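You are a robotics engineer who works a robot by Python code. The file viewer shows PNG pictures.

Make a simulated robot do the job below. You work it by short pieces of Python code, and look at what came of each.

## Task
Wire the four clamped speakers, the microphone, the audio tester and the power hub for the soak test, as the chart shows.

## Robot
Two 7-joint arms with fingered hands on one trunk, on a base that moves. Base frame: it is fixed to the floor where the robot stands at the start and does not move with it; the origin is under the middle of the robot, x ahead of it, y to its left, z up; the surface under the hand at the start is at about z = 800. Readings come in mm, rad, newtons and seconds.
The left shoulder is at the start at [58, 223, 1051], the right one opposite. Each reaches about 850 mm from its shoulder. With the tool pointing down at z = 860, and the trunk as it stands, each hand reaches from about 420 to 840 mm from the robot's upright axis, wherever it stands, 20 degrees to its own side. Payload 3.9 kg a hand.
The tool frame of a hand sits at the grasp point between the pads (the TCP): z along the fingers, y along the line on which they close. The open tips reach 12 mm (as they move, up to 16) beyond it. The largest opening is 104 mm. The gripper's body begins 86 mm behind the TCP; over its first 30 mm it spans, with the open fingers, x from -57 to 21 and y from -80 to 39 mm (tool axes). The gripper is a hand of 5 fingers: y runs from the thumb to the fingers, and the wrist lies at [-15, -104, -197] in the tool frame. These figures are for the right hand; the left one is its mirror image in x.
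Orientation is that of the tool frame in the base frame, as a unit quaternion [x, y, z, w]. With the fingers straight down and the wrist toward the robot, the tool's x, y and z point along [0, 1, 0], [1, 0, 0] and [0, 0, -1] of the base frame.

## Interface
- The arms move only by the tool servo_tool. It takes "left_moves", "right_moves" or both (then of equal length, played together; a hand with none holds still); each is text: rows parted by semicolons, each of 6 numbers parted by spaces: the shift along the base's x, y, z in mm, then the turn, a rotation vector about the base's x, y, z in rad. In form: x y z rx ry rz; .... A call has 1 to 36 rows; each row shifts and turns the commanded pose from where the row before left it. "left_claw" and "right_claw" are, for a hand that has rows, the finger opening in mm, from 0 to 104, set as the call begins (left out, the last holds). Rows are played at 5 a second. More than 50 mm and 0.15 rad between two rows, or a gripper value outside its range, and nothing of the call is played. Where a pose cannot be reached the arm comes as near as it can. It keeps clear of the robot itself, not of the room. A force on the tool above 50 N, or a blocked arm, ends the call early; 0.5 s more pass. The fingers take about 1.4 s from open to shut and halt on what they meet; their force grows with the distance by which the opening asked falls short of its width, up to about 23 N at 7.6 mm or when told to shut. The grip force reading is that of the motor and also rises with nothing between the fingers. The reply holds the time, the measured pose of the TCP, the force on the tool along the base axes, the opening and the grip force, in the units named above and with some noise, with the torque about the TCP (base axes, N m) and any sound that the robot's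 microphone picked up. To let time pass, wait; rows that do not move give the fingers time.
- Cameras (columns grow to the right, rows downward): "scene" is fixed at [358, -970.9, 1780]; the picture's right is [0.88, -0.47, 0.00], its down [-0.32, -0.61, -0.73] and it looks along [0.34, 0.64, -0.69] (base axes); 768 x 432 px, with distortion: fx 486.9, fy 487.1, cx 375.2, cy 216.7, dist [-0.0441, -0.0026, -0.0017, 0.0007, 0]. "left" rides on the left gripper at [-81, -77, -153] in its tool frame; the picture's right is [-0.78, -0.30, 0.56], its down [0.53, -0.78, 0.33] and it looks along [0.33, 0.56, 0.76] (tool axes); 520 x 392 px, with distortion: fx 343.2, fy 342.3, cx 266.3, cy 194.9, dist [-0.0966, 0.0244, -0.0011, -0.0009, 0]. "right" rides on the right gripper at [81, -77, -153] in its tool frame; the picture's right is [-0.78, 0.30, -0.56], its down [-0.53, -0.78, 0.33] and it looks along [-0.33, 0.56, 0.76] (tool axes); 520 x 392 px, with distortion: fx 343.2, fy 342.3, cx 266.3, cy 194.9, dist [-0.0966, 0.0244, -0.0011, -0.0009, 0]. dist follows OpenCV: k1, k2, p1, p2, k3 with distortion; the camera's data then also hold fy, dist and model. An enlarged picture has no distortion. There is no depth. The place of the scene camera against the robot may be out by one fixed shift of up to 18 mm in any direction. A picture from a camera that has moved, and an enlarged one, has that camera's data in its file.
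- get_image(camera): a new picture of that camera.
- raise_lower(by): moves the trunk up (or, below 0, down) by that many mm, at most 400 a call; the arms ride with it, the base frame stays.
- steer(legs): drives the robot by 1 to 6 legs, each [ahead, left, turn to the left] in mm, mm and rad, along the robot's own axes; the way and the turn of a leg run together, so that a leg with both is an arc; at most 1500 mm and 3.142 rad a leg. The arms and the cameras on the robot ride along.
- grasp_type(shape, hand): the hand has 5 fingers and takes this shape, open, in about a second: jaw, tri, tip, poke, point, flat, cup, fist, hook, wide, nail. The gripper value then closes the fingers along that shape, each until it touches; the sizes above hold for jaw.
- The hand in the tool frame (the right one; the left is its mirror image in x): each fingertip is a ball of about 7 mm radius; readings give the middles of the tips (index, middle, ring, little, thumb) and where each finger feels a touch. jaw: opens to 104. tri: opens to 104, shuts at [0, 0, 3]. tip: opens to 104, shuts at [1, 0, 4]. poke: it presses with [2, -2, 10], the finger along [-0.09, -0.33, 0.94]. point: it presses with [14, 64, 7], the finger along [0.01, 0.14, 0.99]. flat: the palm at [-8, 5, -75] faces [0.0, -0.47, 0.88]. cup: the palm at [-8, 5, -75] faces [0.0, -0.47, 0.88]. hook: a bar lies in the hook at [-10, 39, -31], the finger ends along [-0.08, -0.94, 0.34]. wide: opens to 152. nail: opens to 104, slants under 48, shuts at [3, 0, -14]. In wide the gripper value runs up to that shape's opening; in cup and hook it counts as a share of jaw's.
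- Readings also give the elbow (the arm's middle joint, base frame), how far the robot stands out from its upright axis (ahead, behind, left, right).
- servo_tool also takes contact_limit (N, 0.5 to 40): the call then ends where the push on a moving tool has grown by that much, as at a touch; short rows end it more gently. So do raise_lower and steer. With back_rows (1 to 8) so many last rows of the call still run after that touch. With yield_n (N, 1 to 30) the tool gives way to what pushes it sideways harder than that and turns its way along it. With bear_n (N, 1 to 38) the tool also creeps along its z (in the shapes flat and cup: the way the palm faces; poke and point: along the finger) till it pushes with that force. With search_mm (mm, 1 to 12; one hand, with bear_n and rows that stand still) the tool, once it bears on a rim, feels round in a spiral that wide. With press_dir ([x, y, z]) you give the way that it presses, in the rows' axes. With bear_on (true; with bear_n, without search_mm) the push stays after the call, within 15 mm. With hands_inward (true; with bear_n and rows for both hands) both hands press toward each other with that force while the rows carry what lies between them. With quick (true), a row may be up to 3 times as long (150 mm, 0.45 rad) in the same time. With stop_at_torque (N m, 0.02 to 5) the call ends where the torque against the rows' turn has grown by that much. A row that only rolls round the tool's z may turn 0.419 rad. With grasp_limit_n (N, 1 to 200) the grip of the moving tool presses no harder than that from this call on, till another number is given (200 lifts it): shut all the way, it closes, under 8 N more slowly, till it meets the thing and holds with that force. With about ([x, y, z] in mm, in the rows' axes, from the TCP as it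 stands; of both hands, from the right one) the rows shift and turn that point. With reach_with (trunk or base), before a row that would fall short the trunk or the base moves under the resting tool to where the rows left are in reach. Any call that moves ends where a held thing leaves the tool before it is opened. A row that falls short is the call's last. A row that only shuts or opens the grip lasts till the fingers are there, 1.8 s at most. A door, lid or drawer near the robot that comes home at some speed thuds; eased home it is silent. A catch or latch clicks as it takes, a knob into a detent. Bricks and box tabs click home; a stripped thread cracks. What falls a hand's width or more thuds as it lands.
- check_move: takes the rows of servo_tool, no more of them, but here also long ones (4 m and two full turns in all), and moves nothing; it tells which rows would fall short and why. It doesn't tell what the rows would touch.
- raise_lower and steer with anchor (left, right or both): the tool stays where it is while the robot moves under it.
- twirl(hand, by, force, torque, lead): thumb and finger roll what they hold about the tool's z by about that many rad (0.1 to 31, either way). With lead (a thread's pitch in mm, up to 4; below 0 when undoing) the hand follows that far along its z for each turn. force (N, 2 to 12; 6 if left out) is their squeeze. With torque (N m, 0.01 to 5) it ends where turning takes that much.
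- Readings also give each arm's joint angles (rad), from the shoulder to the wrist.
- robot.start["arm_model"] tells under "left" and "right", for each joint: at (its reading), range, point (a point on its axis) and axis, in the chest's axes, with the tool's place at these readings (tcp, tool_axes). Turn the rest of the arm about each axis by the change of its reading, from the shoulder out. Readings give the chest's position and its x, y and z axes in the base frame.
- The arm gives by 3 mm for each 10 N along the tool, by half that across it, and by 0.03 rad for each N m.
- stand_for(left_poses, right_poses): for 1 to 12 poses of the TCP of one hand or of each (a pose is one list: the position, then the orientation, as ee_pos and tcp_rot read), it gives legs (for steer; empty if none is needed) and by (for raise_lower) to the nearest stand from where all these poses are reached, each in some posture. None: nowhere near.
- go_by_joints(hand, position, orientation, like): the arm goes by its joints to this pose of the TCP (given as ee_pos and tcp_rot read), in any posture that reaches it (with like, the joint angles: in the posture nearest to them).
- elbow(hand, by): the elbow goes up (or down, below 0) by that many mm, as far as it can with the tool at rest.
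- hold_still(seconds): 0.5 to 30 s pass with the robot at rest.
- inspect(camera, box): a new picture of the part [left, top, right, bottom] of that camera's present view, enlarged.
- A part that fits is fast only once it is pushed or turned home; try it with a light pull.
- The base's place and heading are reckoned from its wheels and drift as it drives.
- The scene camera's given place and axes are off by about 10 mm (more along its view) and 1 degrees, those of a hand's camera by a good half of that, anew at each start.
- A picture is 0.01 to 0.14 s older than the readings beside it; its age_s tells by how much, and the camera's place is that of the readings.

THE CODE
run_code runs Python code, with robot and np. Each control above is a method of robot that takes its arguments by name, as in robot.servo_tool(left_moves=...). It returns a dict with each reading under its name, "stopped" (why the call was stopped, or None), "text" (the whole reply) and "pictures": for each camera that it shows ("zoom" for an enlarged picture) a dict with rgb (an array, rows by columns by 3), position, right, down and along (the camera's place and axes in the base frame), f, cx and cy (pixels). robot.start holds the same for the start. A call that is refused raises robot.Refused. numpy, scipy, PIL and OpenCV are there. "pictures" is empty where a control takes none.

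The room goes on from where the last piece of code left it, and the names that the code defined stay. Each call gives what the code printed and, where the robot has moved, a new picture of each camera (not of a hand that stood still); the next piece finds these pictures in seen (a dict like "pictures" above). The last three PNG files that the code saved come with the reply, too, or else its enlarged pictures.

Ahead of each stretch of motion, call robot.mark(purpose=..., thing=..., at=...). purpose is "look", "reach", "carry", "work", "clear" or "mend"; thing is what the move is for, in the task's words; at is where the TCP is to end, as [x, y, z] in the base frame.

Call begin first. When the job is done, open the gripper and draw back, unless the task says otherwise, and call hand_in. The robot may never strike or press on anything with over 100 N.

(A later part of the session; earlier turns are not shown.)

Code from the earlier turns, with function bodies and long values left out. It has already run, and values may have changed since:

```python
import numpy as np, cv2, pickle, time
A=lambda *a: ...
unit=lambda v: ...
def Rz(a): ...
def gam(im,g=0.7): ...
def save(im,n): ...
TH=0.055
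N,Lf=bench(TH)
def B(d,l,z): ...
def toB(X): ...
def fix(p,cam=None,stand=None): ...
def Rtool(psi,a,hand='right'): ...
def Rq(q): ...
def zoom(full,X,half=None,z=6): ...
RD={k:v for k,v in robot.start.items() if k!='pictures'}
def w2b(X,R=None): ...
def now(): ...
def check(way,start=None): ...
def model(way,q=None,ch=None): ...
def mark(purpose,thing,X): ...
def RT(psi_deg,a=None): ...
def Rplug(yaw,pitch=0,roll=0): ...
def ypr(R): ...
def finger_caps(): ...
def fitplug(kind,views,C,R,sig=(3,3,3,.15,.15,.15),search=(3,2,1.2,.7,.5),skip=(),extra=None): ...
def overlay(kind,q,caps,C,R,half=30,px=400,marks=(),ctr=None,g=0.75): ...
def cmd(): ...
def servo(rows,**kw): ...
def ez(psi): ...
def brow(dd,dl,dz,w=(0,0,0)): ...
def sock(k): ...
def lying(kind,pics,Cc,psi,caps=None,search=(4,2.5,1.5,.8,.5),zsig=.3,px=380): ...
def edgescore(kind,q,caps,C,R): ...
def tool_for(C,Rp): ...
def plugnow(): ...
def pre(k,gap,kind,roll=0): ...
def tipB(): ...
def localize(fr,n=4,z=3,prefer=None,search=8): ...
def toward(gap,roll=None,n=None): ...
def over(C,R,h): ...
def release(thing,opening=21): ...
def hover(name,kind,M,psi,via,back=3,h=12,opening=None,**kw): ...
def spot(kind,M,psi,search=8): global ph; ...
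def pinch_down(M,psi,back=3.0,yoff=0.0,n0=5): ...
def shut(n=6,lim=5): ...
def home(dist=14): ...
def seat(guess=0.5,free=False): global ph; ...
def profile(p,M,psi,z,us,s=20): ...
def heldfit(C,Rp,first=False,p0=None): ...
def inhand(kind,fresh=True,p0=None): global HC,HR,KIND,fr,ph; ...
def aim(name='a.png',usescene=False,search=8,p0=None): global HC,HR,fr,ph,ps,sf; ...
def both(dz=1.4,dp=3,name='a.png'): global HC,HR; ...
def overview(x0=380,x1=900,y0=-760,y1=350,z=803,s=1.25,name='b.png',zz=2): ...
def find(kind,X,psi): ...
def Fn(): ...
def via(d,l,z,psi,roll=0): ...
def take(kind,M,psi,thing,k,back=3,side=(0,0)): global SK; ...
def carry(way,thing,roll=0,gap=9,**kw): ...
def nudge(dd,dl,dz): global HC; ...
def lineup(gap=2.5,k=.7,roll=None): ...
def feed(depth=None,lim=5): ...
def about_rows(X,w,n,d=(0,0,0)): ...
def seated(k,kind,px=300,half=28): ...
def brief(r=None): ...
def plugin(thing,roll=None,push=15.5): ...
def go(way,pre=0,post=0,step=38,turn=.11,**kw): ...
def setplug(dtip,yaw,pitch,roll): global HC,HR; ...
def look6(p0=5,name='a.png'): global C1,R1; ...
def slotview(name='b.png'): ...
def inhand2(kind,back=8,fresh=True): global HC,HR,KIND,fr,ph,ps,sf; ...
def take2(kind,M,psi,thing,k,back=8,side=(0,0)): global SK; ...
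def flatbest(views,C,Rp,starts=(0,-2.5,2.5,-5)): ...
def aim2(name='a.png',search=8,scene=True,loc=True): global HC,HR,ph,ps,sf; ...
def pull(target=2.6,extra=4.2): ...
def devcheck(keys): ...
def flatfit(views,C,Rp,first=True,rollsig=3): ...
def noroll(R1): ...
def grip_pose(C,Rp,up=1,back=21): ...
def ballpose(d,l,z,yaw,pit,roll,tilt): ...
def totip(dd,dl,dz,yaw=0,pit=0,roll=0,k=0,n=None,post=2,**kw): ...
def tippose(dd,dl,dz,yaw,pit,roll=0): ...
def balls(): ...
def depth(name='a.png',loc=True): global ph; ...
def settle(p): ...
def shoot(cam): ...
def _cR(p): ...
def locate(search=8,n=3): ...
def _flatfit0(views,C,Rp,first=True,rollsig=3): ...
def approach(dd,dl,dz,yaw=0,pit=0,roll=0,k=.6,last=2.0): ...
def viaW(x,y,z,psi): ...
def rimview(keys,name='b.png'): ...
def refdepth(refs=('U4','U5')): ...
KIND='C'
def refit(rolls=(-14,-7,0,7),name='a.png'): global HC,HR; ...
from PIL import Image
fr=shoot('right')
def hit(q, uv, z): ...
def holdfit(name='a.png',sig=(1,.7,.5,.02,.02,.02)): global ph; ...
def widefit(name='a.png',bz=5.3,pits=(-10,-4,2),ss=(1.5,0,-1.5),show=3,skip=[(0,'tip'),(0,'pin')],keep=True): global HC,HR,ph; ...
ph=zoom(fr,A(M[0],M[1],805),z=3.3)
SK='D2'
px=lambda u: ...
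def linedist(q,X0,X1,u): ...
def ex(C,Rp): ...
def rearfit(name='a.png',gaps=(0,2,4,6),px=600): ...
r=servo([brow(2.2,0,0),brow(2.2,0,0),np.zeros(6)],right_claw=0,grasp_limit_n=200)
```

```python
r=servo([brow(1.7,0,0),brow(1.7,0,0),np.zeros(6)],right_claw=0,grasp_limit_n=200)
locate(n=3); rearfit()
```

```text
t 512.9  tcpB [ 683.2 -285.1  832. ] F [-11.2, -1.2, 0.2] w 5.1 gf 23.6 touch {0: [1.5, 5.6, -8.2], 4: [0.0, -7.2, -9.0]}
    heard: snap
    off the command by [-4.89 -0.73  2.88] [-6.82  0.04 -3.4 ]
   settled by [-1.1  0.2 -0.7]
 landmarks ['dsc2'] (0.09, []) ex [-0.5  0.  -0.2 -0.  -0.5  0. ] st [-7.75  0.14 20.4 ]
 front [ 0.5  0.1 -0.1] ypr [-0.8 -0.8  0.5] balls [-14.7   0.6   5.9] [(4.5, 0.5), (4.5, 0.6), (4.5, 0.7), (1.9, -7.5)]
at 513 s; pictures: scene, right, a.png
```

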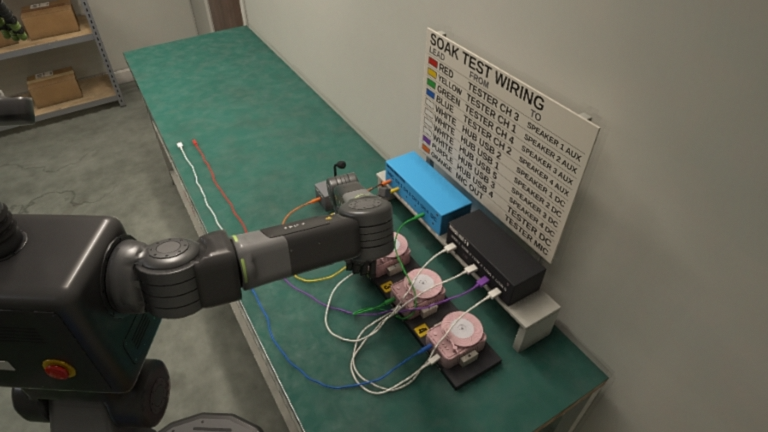

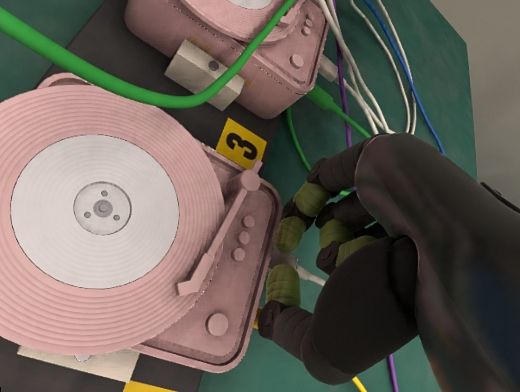

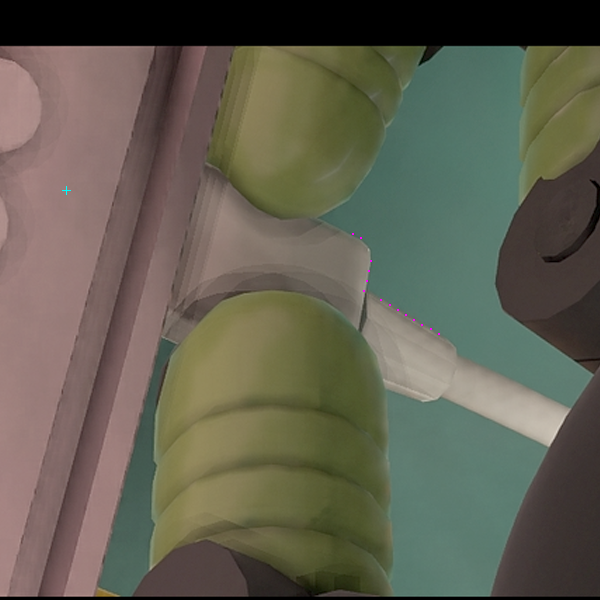

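```python
mark('work','white lead USB-C plug in S2 DC (light pull)',now()[0]-N*3)
pull(extra=3.2); locate(n=2); rearfit()
```

```text
t 514.2  tcpB [ 681.5 -284.1  832.9] F [3.25, 0.63, -0.35] w 4.7 gf 22.9 touch {0: [0.8, 4.7, -8.0], 4: [-0.4, -7.7, -8.5]}
    off the command by [2.04 0.73 2.74] [-4.94 -1.96 -5.51]
   pull 3.3 N
   settled by [-0.8 -0.3 -2.1]
 landmarks ['dsc2', 'l3'] (0.19, []) ex [ 0.3 -0.6 -0.1  0.2  0.8  0.6] st [-7.74  0.15 20.35]
 front [ 0.6  0.2 -0.1] ypr [-1.6 -1.1  0.4] balls [-16.7   0.3   6. ] [(4.6, 0.6), (4.6, 0.7), (4.6, 0.4), (1.5, -3.9)]
at 514 s; pictures: scene, a.png
```

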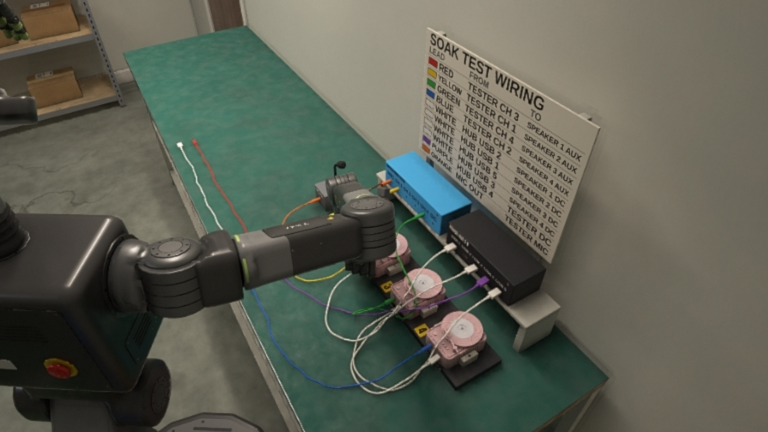

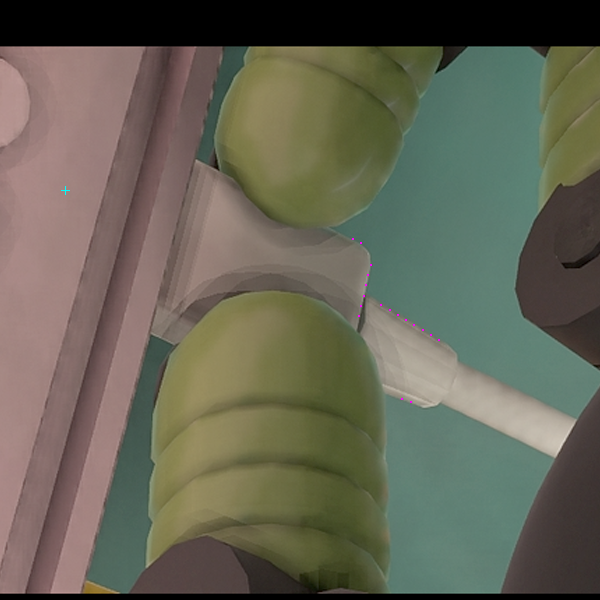

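```python
P0,R0=cmd(); mark('clear','white lead USB-C plug',P0+B(-14,0,32))
servo([brow(1.2,0,1),brow(0,0,1),brow(-1,0,6),brow(-5,0,11),brow(-9,0,13)],right_claw=19)
open('lib12.py','w').write('# holdfit, widefit, rearfit, hit are defined in the session\n')
overview(330,900,-700,250,s=1.2)
```

```text
t 515.7  tcpB [ 665.8 -284.5  863.4] F [-0.2, -0.1, -0.4] w 18.8 gf 0.0 touch None
at 516 s; pictures: scene, right, b.png
```

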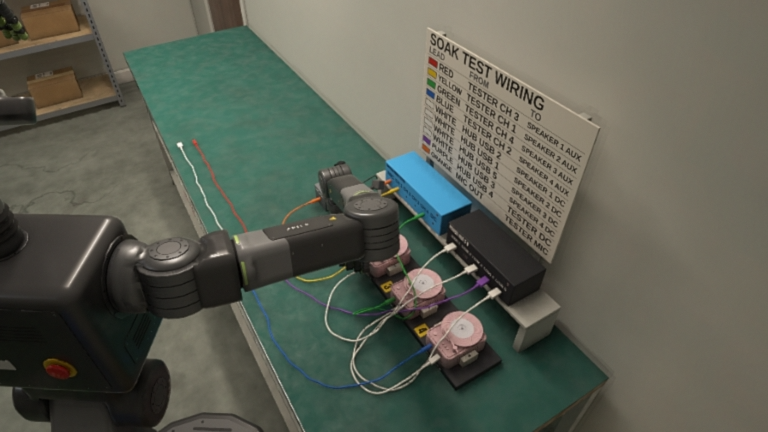

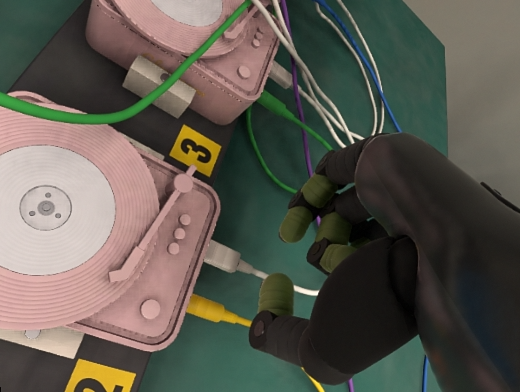

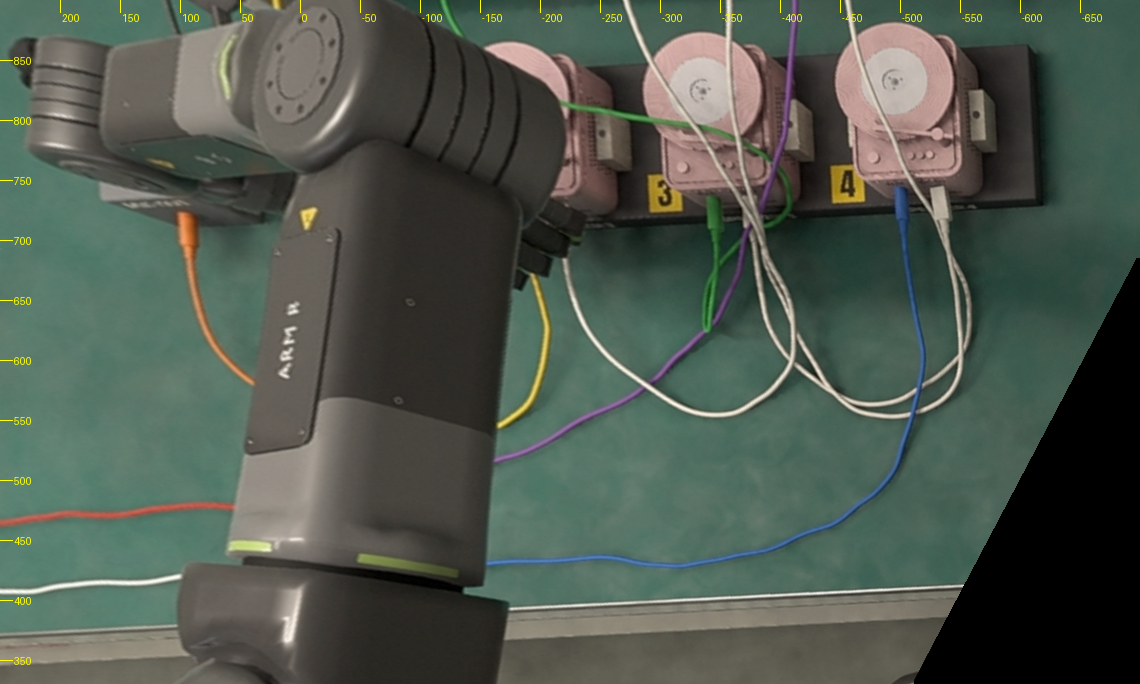

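```python
TILT=np.radians(20)
HC=A(19.5,-.5,-2.3); 
R=Rtool(0,TILT); HR=R.T@Rplug(0,np.radians(3)); HC=A(3,-.3,-7.5)+HR[:,0]*15; print(HC)
KIND='barrel'; SK='TDC'
Mp=A(504,-101,805); pp=97
way1=[(over(B(610,-250,0),RT(25),95),RT(25)),(over(A(530,-150,0),RT(70),70),RT(70)),(over(Mp,RT(pp),45),RT(pp)),(over(Mp,RT(pp),0),RT(pp))]
print(check(way1,cmd()).split('\nright fingertips')[0]); model(way1)
way2=way1+[(over(Mp,RT(pp),30),RT(pp)),via(570,-190,900,60,5),via(690,-290,950,15,12),via(790,-311,940,3,14),pre('TDC',9,'barrel',14),pre('TDC',-20,'barrel',14)]
model(way2)
```

```text
[17.34 -0.3  -3.11]
every row is in reach
   [ 624. -218.  889.] [ 1.57  1.03 -2.04  2.01 -2.03  1.82  0.23] err 0.0 margin 0.18 elbow [ 625. -417. 1200.]
   [ 531. -148.  864.] [ 1.47  0.88 -2.1   2.23 -2.48  1.73 -0.09] err 0.0 margin 0.28 elbow [ 617. -373. 1177.]
   [504. -98. 839.] [ 1.28  0.92 -1.96  2.18 -2.79  1.5  -0.53] err 0.0 margin 0.07 elbow [ 615. -392. 1141.]
   [504. -98. 794.] [ 1.2   0.87 -2.    2.07 -2.86  1.44 -0.46] err 6.5 margin 0.00 elbow [ 608. -382. 1121.]
   [ 624. -218.  889.] [ 1.57  1.03 -2.04  2.01 -2.03  1.82  0.23] err 0.0 margin 0.18 elbow [ 625. -417. 1200.]
   [ 531. -148.  864.] [ 1.47  0.88 -2.1   2.23 -2.48  1.73 -0.09] err 0.0 margin 0.28 elbow [ 617. -373. 1177.]
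   [504. -98. 839.] [ 1.28  0.92 -1.96  2.18 -2.79  1.5  -0.53] err 0.0 margin 0.07 elbow [ 615. -392. 1141.]
   [504. -98. 794.] [ 1.2   0.87 -2.    2.07 -2.86  1.44 -0.46] err 6.5 margin 0.00 elbow [ 608. -382. 1121.]
   [504. -98. 824.] [ 1.23  0.91 -1.94  2.15 -2.83  1.48 -0.52] err 0.0 margin 0.03 elbow [ 612. -392. 1130.]
   [ 571. -174.  892.] [ 1.44  1.09 -1.89  2.23 -2.34  1.72 -0.21] err 0.0 margin 0.28 elbow [ 624. -439. 1182.]
   [ 688. -258.  942.] [ 1.5   1.36 -1.7   1.98 -1.98  1.79 -0.02] err 0.0 margin 0.21 elbow [ 614. -524. 1203.]
   [ 789. -270.  932.] [ 1.47  1.32 -1.67  1.57 -1.96  1.69 -0.16] err 0.0 margin 0.32 elbow [ 617. -511. 1199.]
   [ 853. -266.  919.] [ 1.46  1.22 -1.68  1.25 -1.96  1.58 -0.35] err 0.0 margin 0.42 elbow [ 623. -478. 1193.]
   [ 882. -265.  919.] [ 1.46  1.16 -1.7   1.08 -1.94  1.54 -0.45] err 0.0 margin 0.47 elbow [ 625. -458. 1192.]
at 516 s; pictures: scene
```

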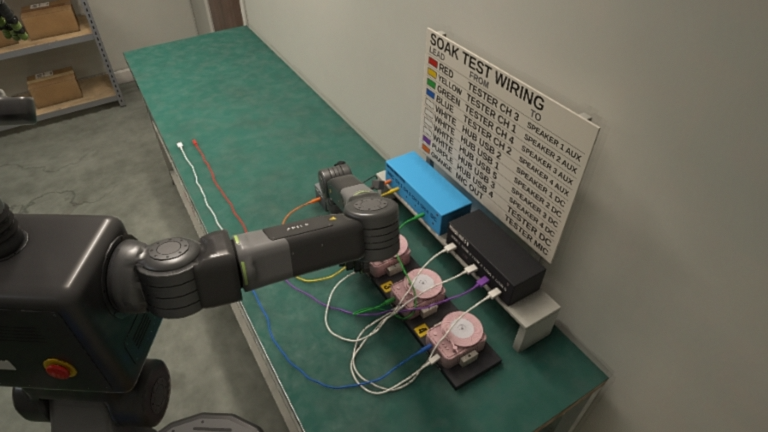

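```python
pp=93
hover('purple lead barrel plug','barrel',Mp,pp,[(over(B(610,-255,0),RT(25),92),RT(25)),(over(A(530,-150,0),RT(68),70),RT(68))],back=4,h=24)
fr=shoot('right'); Image.fromarray(fr['rgb']).resize((1040,784)).save('a.png'); print(np.round(RD['right_joint angles'],2))
```

```text
t 520.4  tcpB [ 500.8 -128.   819.5] F [-0.1, 0.3, 0.3] w 20.6 gf 0.1 touch None
    off the command by [ 2.08 -0.27  1.72] [-0.51 -6.81 -1.6 ]
[ 1.39  0.83 -2.16  2.14 -2.76  1.49 -0.32]
at 520 s; pictures: scene, right, a.png
```

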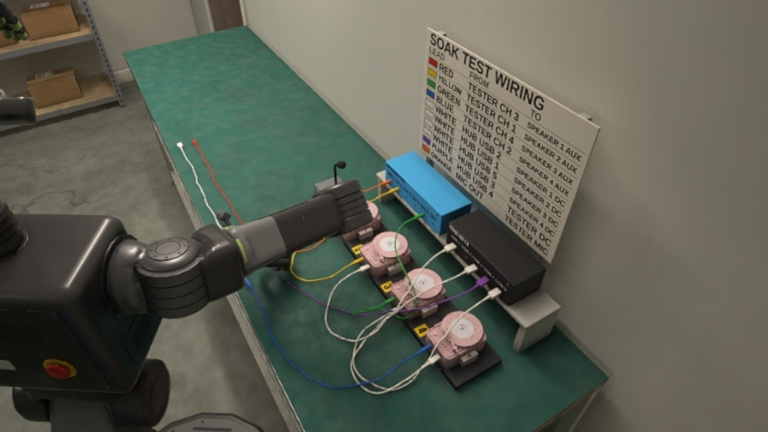

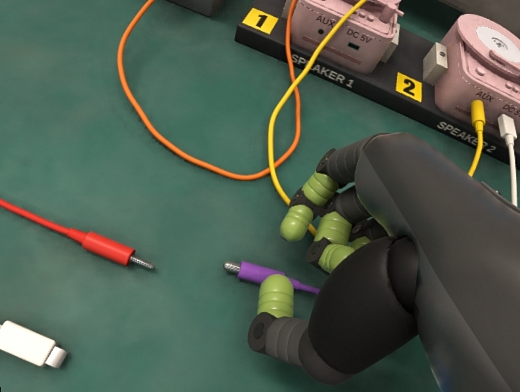

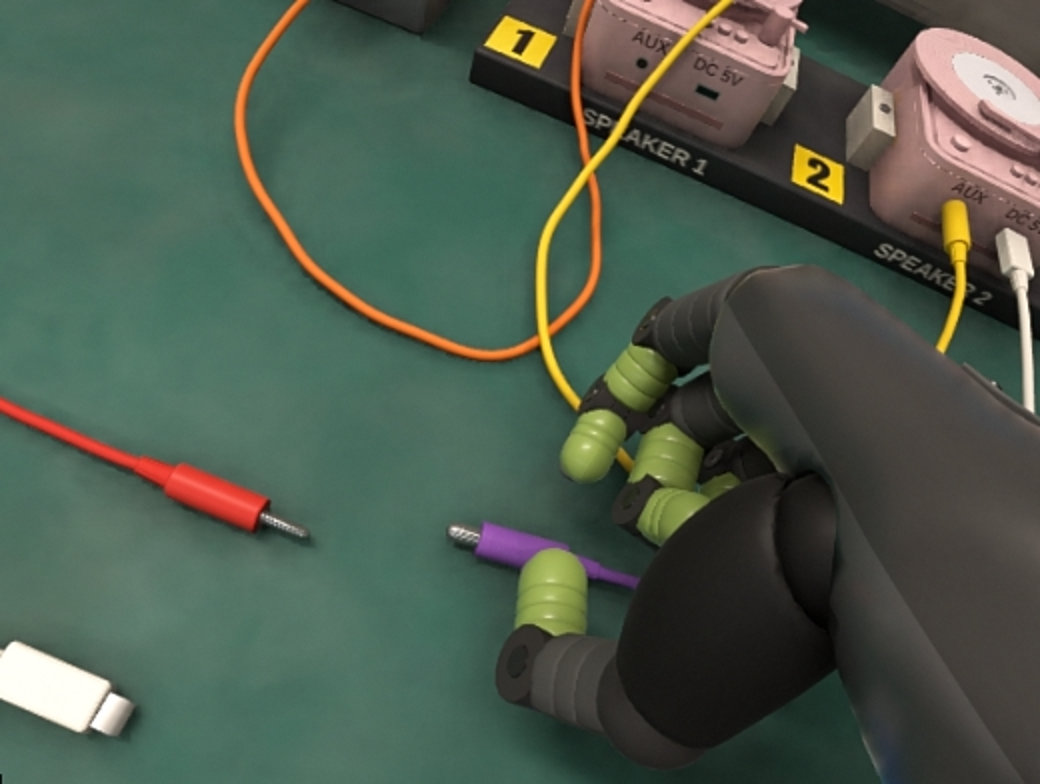

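```python
Mp,pp=spot('barrel',Mp,100)
q=fix(fr)
Xr=hit(q,(109,249),805); Mr,pr,im1=lying('jack',[zoom(fr,Xr,z=3.3)],Xr,-88,search=(6,4,2.5,1.5,.8,.5),px=300)
Xc=hit(q,(24,343),805); Mw,pw,im2=lying('C',[zoom(fr,Xc,z=3.3)],Xc,-88,search=(6,4,2.5,1.5,.8,.5),px=300)
save(np.hstack([im1,im2]),'b.png')
for a in (pp,pp-4,pp-8):
    R=RT(a); w=[(over(Mp-ez(a)*4,R,-3),R)]; print(a,check(w,cmd()).split('\nright fingertips')[0]); model(w)
```

```text
landmarks ['dsc2', 'f11', 'f20', 'l1', 'l2', 'oA1', 'oD1', 's1D', 'sp2'] (0.46, []) ex [-0.2  0.2 -0.4 -1.1  0.2  0.4] st [-7.78  0.13 20.37]
lying barrel mid [ 503.33 -100.96  805.04] B [ 497.6  -126.21  805.04] ypr [98.57 -1.43 -0.  ] {'sd': array([0.13, 0.09, 0.29, 1.15, 0.89, 0.41]), 'n': array([91]), 'med': 0.15}
lying jack mid [480.55 -19.43 804.42] B [478.96 -43.64 804.42] ypr [-87.21   0.42   0.  ] {'sd': array([0.09, 0.1 , 0.28, 1.15, 0.67, 0.24]), 'n': array([135]), 'med': 0.34}
lying C mid [423.64 -11.28 803.02] B [422.53 -32.62 803.02] ypr [-87.62   0.46  -0.25] {'sd': array([0.05, 0.12, 0.28, 0.89, 0.72, 0.15]), 'n': array([103]), 'med': 0.3}
98.56660832370775 every row is in reach
   [ 504. -102.  791.] [ 1.21  0.88 -2.04  2.08 -2.86  1.41 -0.46] err 19.3 margin 0.00 elbow [ 609. -383. 1125.]
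94.56660832370775 every row is in reach
   [ 504. -102.  791.] [ 1.2   0.86 -2.02  2.07 -2.86  1.46 -0.41] err 1.5 margin 0.00 elbow [ 607. -377. 1120.]
90.56660832370775 every row is in reach
   [ 504. -102.  791.] [ 1.23  0.82 -2.05  2.06 -2.81  1.51 -0.33] err 0.0 margin 0.05 elbow [ 605. -362. 1123.]
at 520 s; pictures: scene, a.png, b.png
```

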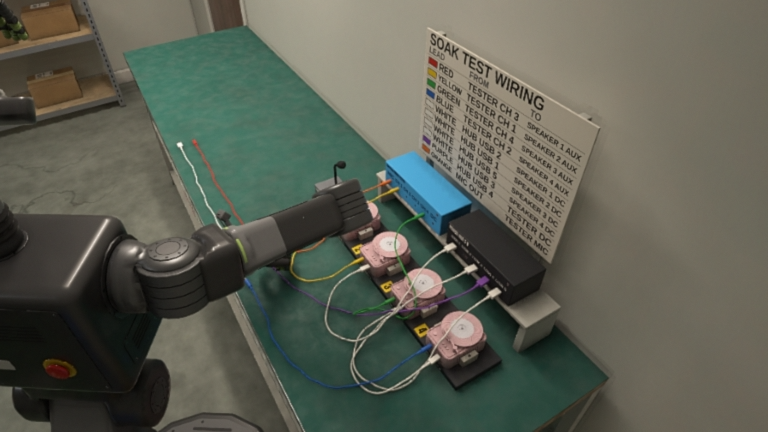

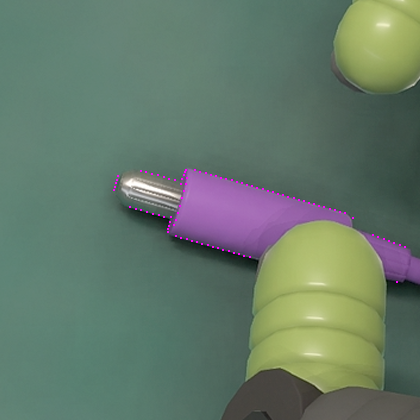

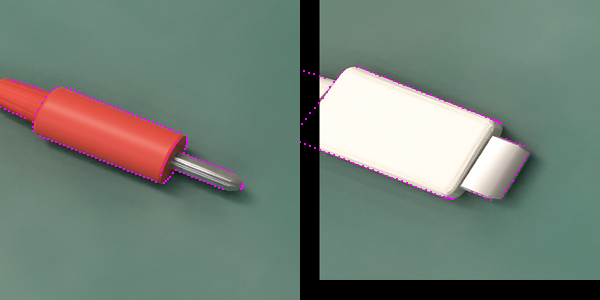

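```python
take('barrel',Mp,94,'purple lead barrel plug to tester DC','TDC',back=5,side=(0,-10))
```

```text
t 522.5  tcpB [ 497.8 -127.   794.3] F [0.27, -0.75, 3.76] w 21.4 gf 0.0 touch {0: [-3.6, 21.0, -7.4], 4: [-1.6, -20.1, -8.7]}
    pinch off target [ 1.67 -0.26  0.05]
t 524.3  tcpB [ 498.1 -127.   792.9] F [0.03, 0.02, 2.66] w 4.6 gf 3.0 touch {0: [1.1, 4.9, -11.0], 4: [2.4, -6.8, -12.2]}
    [3.6, 7.8, -13.9] [3.2, -12.6, -15.0]
Traceback (most recent call last):
  File "code267", line 1, in <module>
    take('barrel',Mp,94,'purple lead barrel plug to tester DC','TDC',back=5,side=(0,-10))
    ~~~~^^^^^^^^^^^^^^^^^^^^^^^^^^^^^^^^^^^^^^^^^^^^^^^^^^^^^^^^^^^^^^^^^^^^^^^^^^^^^^^^^
AssertionError: no hold
at 524 s; pictures: scene, right
```

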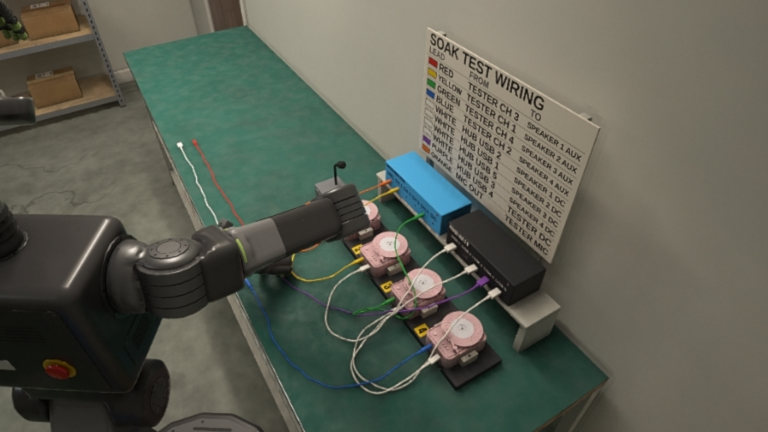

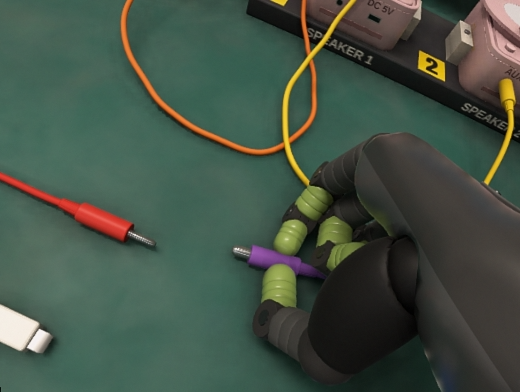

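```python
def lift(kind,thing,k,side=(0,0)):
    global SK
    SK=k; mark('carry',thing,sock(k)-N*40)
    r=servo([brow(0,0,2),brow(0,0,6),brow(side[0]*.1,side[1]*.1,8),brow(side[0]*.4,side[1]*.4,8),brow(side[0]*.5,side[1]*.5,8)],right_claw=0,grasp_limit_n=13)
    save(inhand(kind),'b.png'); assert r.get('right_touch') and r['right_touch'][0] and r['right_touch'][4],'lost'
def take(kind,M,psi,thing,k,back=3,side=(0,0)):
    pinch_down(M,psi,back,n0=4); r=shut(7)
    assert r.get('right_touch') and r['right_touch'][0] and r['right_touch'][4] and r['right_gripper_width']>2.5,'no hold'
    lift(kind,thing,k,side)
lift('barrel','purple lead barrel plug to tester DC','TDC',side=(0,-8))
```

```text
t 525.7  tcpB [ 497.9 -135.5  824.5] F [0.5, -0.2, 0.5] w 3.0 gf 6.3 touch {0: [2.5, 2.8, -12.4], 4: [3.0, -7.6, -12.1]}
   settled by [-1.9 -0.2 -0.7]
in hand [14.96 -3.32 -0.97] mid [ 2.53 -2.06 -4.56] ypr vs nominal [ 5.6   3.87 -0.39] {'sd': array([0.39, 0.12, 0.87, 0.58, 1.97, 0.87]), 'n': array([68]), 'med': 0.75}
at 526 s; pictures: scene, right, b.png
```

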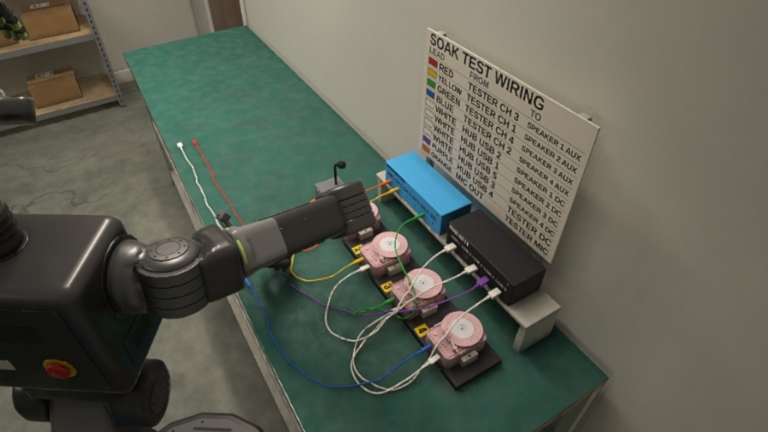

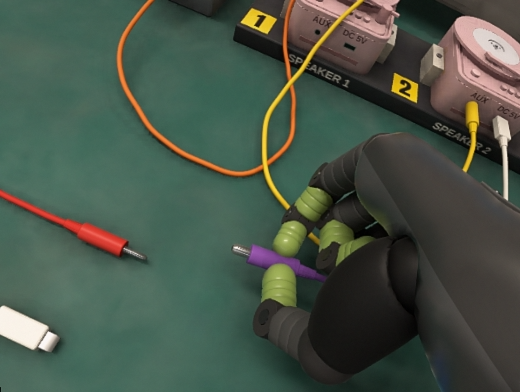

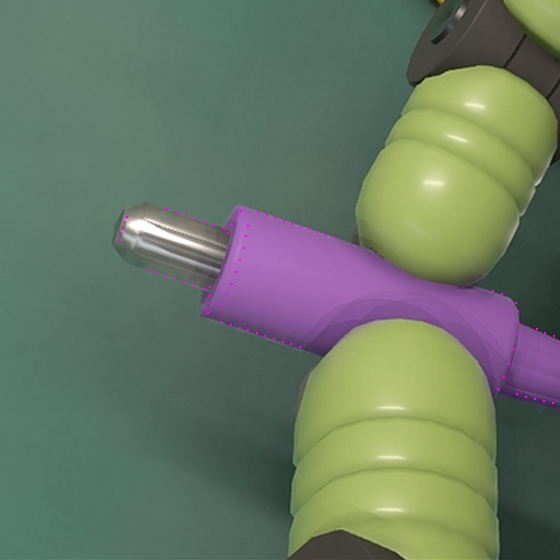

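```python
def heldbest(name='b.png',ss=(0,1.5,3),dz=(0,1.5,3),p0=None):
    global HC,HR
    C,Rp=plugnow(); P,R=now(); out=[]; q=fix(ph); caps=finger_caps(); v=unit(q['position']-C)
    for s in ss:
        for z in dz:
            try: C1,R1,inf=heldfit(C+Rp[:,0]*s+v*z,Rp,False,p0)
            except Exception: continue
            out.append((edgescore(KIND,q,caps,C1,R1),C1,R1,inf))
    out.sort(key=lambda o:-o[0])
    for s,C1,R1,inf in out[:4]: print('  ',round(s,2),'front',(R.T@(C1-P)).round(1),'mid',(R.T@(C1-13*R1[:,0]-P)).round(1),ypr(Rtool(0,TILT)@R.T@R1).round(1),inf['n'],inf['med'])
    s,C1,R1,inf=out[0]; HC=R.T@(C1-P); HR=R.T@R1
    save(overlay(KIND,q,caps,C1,R1,25,560,g=.8),name)
heldbest(); print(RD['right_fingertips'][0],RD['right_fingertips'][4])
```

```text
4.01 front [17.1 -2.6 -3.5] mid [ 4.9 -1.5 -7.7] [ 4.6  1.1 -0.3] [74] 0.5
   3.74 front [15.4 -1.5 -1.7] mid [ 3.  -0.2 -5.2] [ 5.8  4.1 -0.4] [68] 0.76
   3.74 front [15.4 -1.5 -1.7] mid [ 3.  -0.2 -5.2] [ 5.8  4.1 -0.4] [68] 0.73
   2.53 front [15.1 -3.1 -1.2] mid [ 2.8 -1.1 -5. ] [ 8.7  2.9 -0.6] [40] 1.08
[3.8, 6.8, -13.1] [3.2, -12.6, -15.0]
at 526 s; pictures: b.png
```

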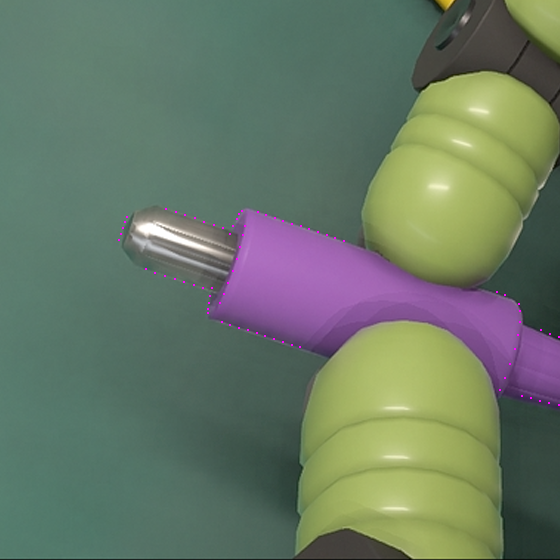

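```python
carry([via(530,-165,875,78,2),via(610,-250,930,40,8),via(710,-303,952,10,13),via(790,-311,941,3,14)],'purple lead barrel plug to tester DC',roll=14,gap=8)
aim(usescene=True)
```

```text
every row is in reach
t 530.7  tcpB [ 840.5 -309.5  916.1] F [-0.22, -0.26, -0.23] w 2.6 gf 6.1 touch {0: [2.0, 1.8, -9.8], 4: [2.8, -7.1, -10.9]}
   settled by [-0.7 -0.6 -1. ]
 landmarks ['dsc4'] (0.1, []) ex [-0.1 -0.5 -0.2  1.5 -0.  -0.6] st [-7.79  0.09 20.41]
 hand only: tip [-6.88 -3.24 -0.62] ypr [-6.09  2.54 14.4 ] {'sd': array([0.12, 0.15, 0.86, 0.58, 0.96, 0.47]), 'n': array([80]), 'med': 0.29}
 both:      tip [-6.89 -3.24 -0.61] ypr [-6.1   2.53 14.4 ] {'sd': array([0.12, 0.15, 0.87, 0.57, 0.92, 0.45]), 'n': array([81,  0]), 'med': 0.3}
 in hand [18.29 -2.14 -4.47] [-0.49  4.71 -0.08] cmd-meas [-0.48  1.29  2.19]
at 531 s; pictures: scene, right, a.png
```

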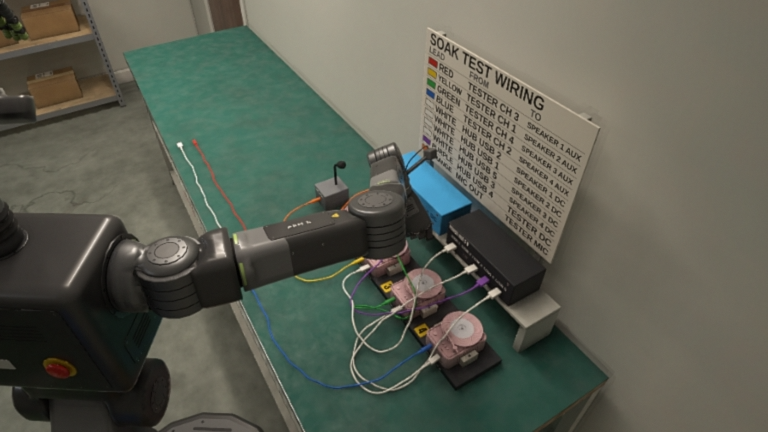

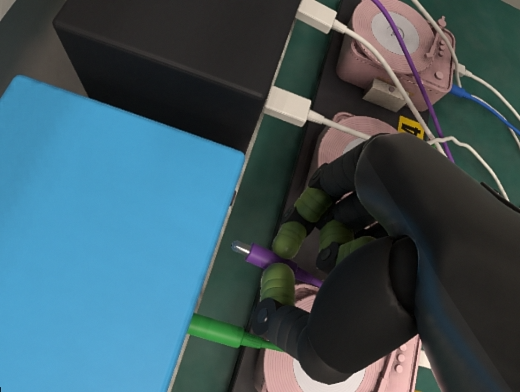

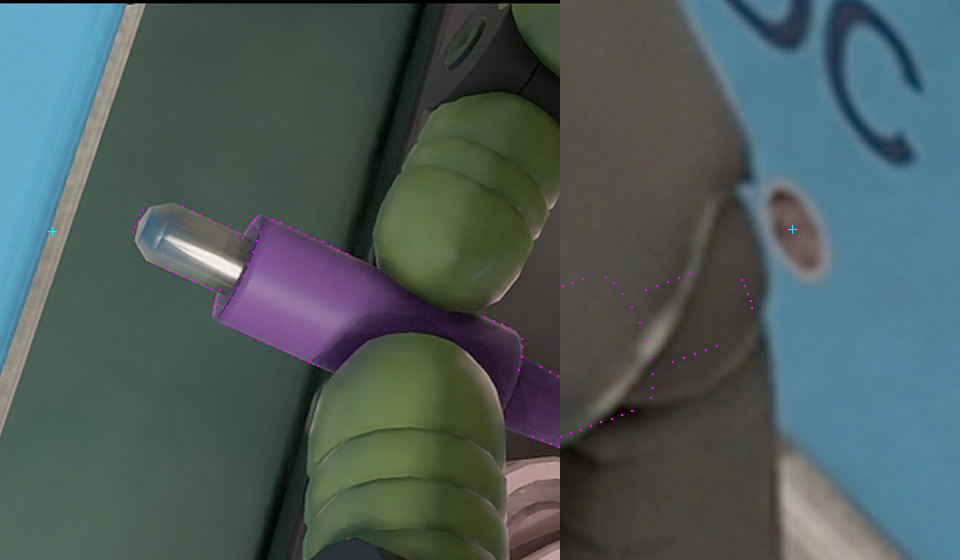

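```python
def refround(k,kind='jack'):
    qy=fix(zoom(fr,sock(k)-N*18,z=5)); out=[]
    for dl in (0,-1.5,1.5):
        Cy,Ry,inf=fitplug(kind,[(qy,finger_caps())],sock(k)-N*.3+Lf*dl,Rplug(TH),sig=(3,3,.2,.01,.02,.03),skip=[(0,'tip'),(0,'pin'),(0,'front')],search=(2,1.2,.8,.6)); out.append((edgescore(kind,qy,finger_caps(),Cy,Ry),Cy,Ry,inf))
    out.sort(key=lambda o:-o[0]); _,Cy,Ry,inf=out[0]
    print(k,(toB(Cy)-toB(sock(k))).round(2),ypr(Rz(-TH)@Ry).round(1),inf['n'],inf['med']); return overlay(kind,qy,finger_caps(),Cy,Ry,25,400,[sock(k)],ctr=sock(k)-N*16,g=.6)
i1=refround('CH4'); i2=refround('U1','A')
sf=shoot('scene'); p=zoom(sf,B(680,-370,840),z=3.5)
save(np.hstack([i1,i2]),'b.png'); save(cv2.resize(gam(p['rgb'],.7),(1152,648)),'a.png')
```

```text
CH4 [ 1.16 -1.11 -0.1 ] [0.1 0.9 0. ] [74] 0.61
U1 [ 0.22 -0.26 -0.11] [ 0.1  0.7 -2.4] [157] 0.57
at 531 s; pictures: b.png, a.png
```

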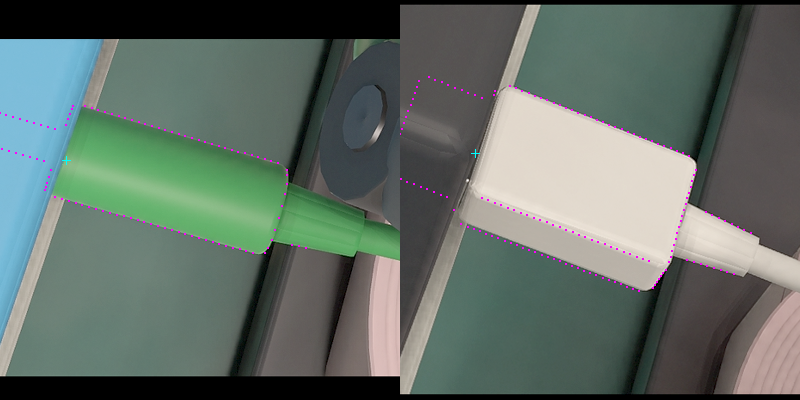

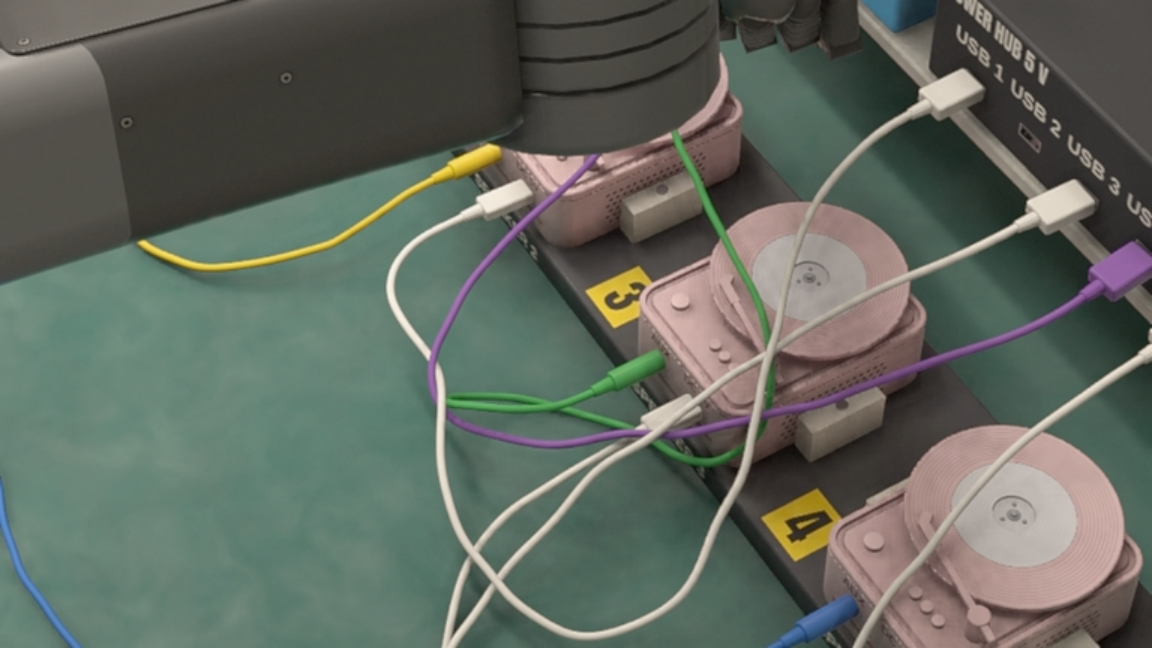

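```python
def camfix(refs,apply=True,sg=1.2):
    """shift of the hand camera, from plugs that sit in their sockets; refs: (socket, kind, use the scene camera)"""
    caps=finger_caps(); sf=shoot('scene'); c=fix(fr)['position']; rows=[]; rhs=[]
    for k,kind,us in refs:
        sk=[(0,'tip'),(0,'pin'),(0,'front')]; Cs,Rs=sock(k)-N*.3,Rplug(TH,np.radians(.7))
        if us:
            qs=fix(zoom(sf,sock(k)-N*13)); Cs,Rs,inf=fitplug(kind,[(qs,caps)],sock(k)-N*.6,Rplug(TH),sig=(2,.35,.25,.02,.05,.05),skip=sk[:2],search=(3,2,1.2,.8,.6))
        qh=fix(zoom(fr,sock(k)-N*20,z=5)); out=[]
        for dl in (0,-1.5,1.5):
            Ch,Rh,inf=fitplug(kind,[(qh,caps)],Cs+Lf*dl,Rs,sig=(3,3,.05,.01,.01,.02),skip=sk,search=(2,1.2,.8,.6)); out.append((edgescore(kind,qh,caps,Ch,Rh),Ch,Rh))
        _,Ch,Rh=max(out,key=lambda o:o[0]); X=Cs-15*Rs[:,0]; e=toB(Ch-15*Rh[:,0]-X); v=toB(X-c); v=v/-v[2]
        print('  ',k,'known',(toB(Cs)-toB(sock(k))).round(1),'seen off by',e.round(2),'ray',v[:2].round(2))
        e=e[:2]+e[2]*v[:2]
        rows+=[A(-1,0,-v[0])/.4,A(0,-1,-v[1])/.3]; rhs+=[e[0]/.4,e[1]/.3]
    J=np.vstack([rows,np.eye(3)/sg]); d=np.linalg.lstsq(J,np.r_[rhs,0,0,0],rcond=None)[0]
    print('   camera is off by',d.round(2),'sd',np.sqrt(np.diag(np.linalg.inv(J.T@J))).round(2))
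    if apply:
        P,R=now(); Pb,Rb=w2b(P+B(*d),R); RD['right_ee_pos']=Pb.round(2).tolist(); print('   tip',tipB().round(2),'cmd-meas',toB(cmd()[0]-now()[0]).round(1))
    return d
camfix([('CH4','jack',False),('U1','A',True),('U3','A',True)])
```

```text
CH4 known [-0.3  0.   0. ] seen off by [ 1.46 -1.13 -0.05] ray [-0.11  0.08]
   U1 known [-0.5  0.1  0. ] seen off by [ 0.71 -0.18 -0.03] ray [-0.11 -0.67]
   U3 known [-0.9  0.2  0.1] seen off by [ 0.96  0.87 -0.19] ray [-0.11 -1.13]
   camera is off by [-0.85  0.97  1.6 ] sd [0.23 0.25 0.33]
   tip [-7.74 -2.27  0.99] cmd-meas [0.4 0.3 0.6]
at 531 s; pictures: 1679_zoom.png, 1680_zoom.png, 1681_zoom.png
```

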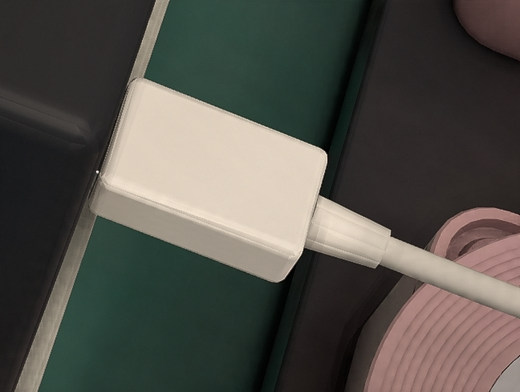

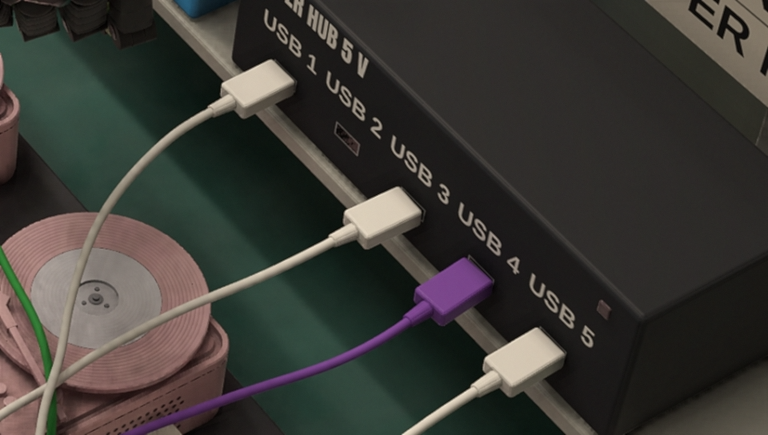

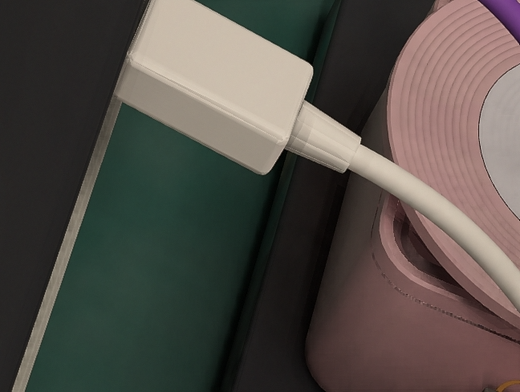

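```python
mark('work','purple lead barrel plug into tester DC',pre(SK,-9.5,'barrel',14)[0])
approach(-2.5,0,0.2,yaw=-.5,pit=1,roll=14,k=1,last=2)
aim(); refs=[('CH4','jack',False),('U1','A',True),('U3','A',True)]; camfix(refs)
```

```text
t 531.8  tcpB [ 843.9 -310.1  917.2] F [-0.4, 0.9, 0.2] w 2.6 gf 6.0 touch {0: [1.9, 3.1, -9.3], 4: [2.0, -7.6, -10.6]}
   settled by [-0.7 -1.4 -0.2]
 landmarks ['dsc4'] (0.13, []) ex [-0.6  0.   0.3 -0.4 -2.  -0.7] st [-7.79  0.02 20.53]
 hand only: tip [-2.31 -1.    0.69] ypr [-0.72  1.74 13.91] {'sd': array([0.12, 0.16, 0.82, 0.57, 0.95, 0.46]), 'n': array([81]), 'med': 0.23}
 in hand [18.71 -2.44 -5.15] [-0.42  5.54 -0.09] cmd-meas [0.06 1.08 0.45]
   CH4 known [-0.3  0.   0. ] seen off by [ 1.37 -0.43 -0.03] ray [-0.15  0.05]
   U1 known [-0.5  0.1  0.1] seen off by [ 0.69  0.01 -0.02] ray [-0.15 -0.7 ]
   U3 known [-0.9  0.2  0.1] seen off by [ 1.    0.86 -0.17] ray [-0.15 -1.16]
   camera is off by [-0.84  0.42  1.07] sd [0.23 0.26 0.33]
   tip [-3.16 -0.58  1.76] cmd-meas [ 0.9  0.7 -0.6]
at 532 s; pictures: scene, right, a.png
```

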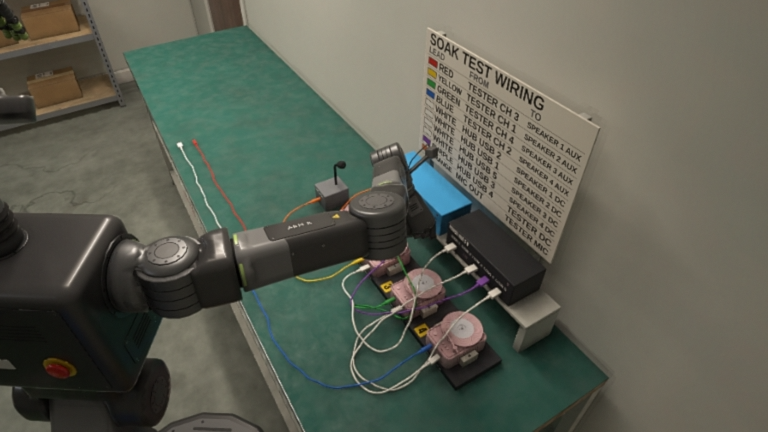

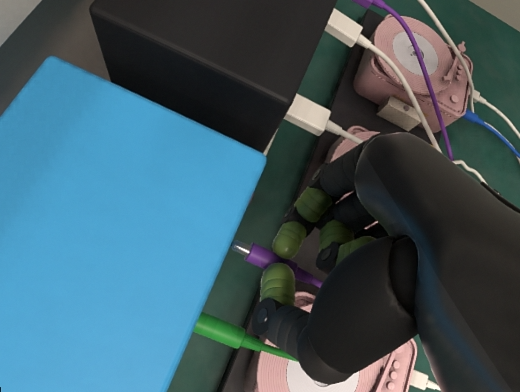

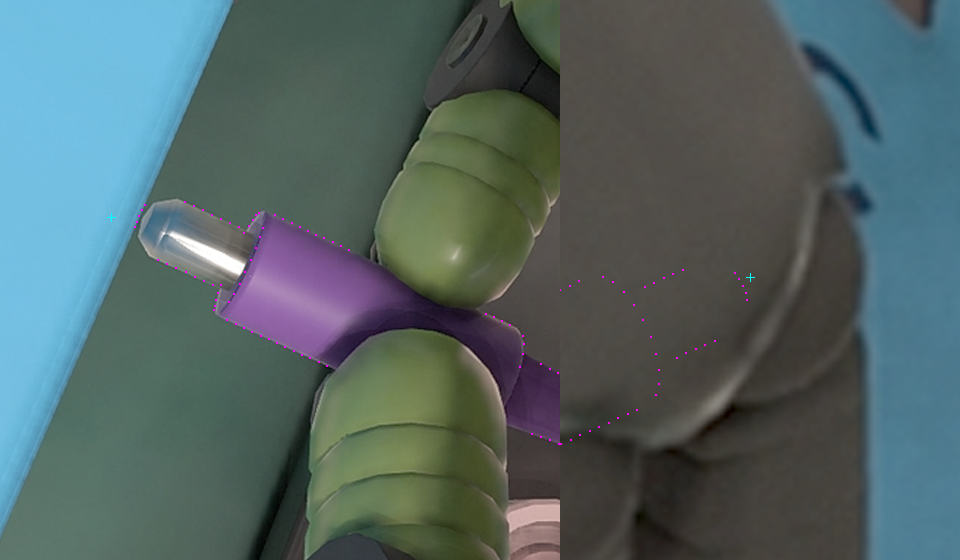

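```python
r=servo([brow(.5,.3,-.6),brow(1,.1,-.3)]+[brow(2,0,0)]*5,contact_limit=4)
locate(n=1); print(tipB()); camfix(refs); save(seat(free=True),'a.png')
```

```text
t 533.8 STOP stopped in row 7 (right hand): the force tcpB [ 852.  -310.9  915.9] F [0.1, 0.5, 0.6] w 2.1 gf 12.5 touch {0: [1.1, 1.6, -8.4], 4: [2.0, -7.0, -10.5]}
   settled by [ 0.9 -0.2 -0.9]
 landmarks ['dsc4'] (0.04, []) ex [ 0.   0.2  0.1 -0.6  0.   0.3] st [-7.79  0.04 20.51]
[ 6.34 -0.74 -0.89]
   CH4 known [-0.3  0.   0. ] seen off by [ 0.04 -0.77 -0.03] ray [-0.2   0.05]
   U1 known [-0.5  0.1  0. ] seen off by [ 0.69  0.34 -0.  ] ray [-0.2  -0.71]
   U3 known [-0.9  0.2  0.1] seen off by [ 1.05  1.33 -0.16] ray [-0.2  -1.17]
   camera is off by [-0.26  0.64  1.67] sd [0.24 0.26 0.32]
   tip [ 6.08 -0.1   0.78] cmd-meas [-0.5 -0.7 -0.6]
   settled by [ 0.4 -0.9 -1.6]
 landmarks ['dsc4'] (0.04, []) ex [ 0.   0.2  0.1 -0.5 -0.   0.3] st [-7.79  0.05 20.5 ]
 seat [-5.15 -0.77 -1.86] [-0.81  1.71 13.8 ] [(3.3, -5.1)]
at 534 s; pictures: scene, right, a.png
```

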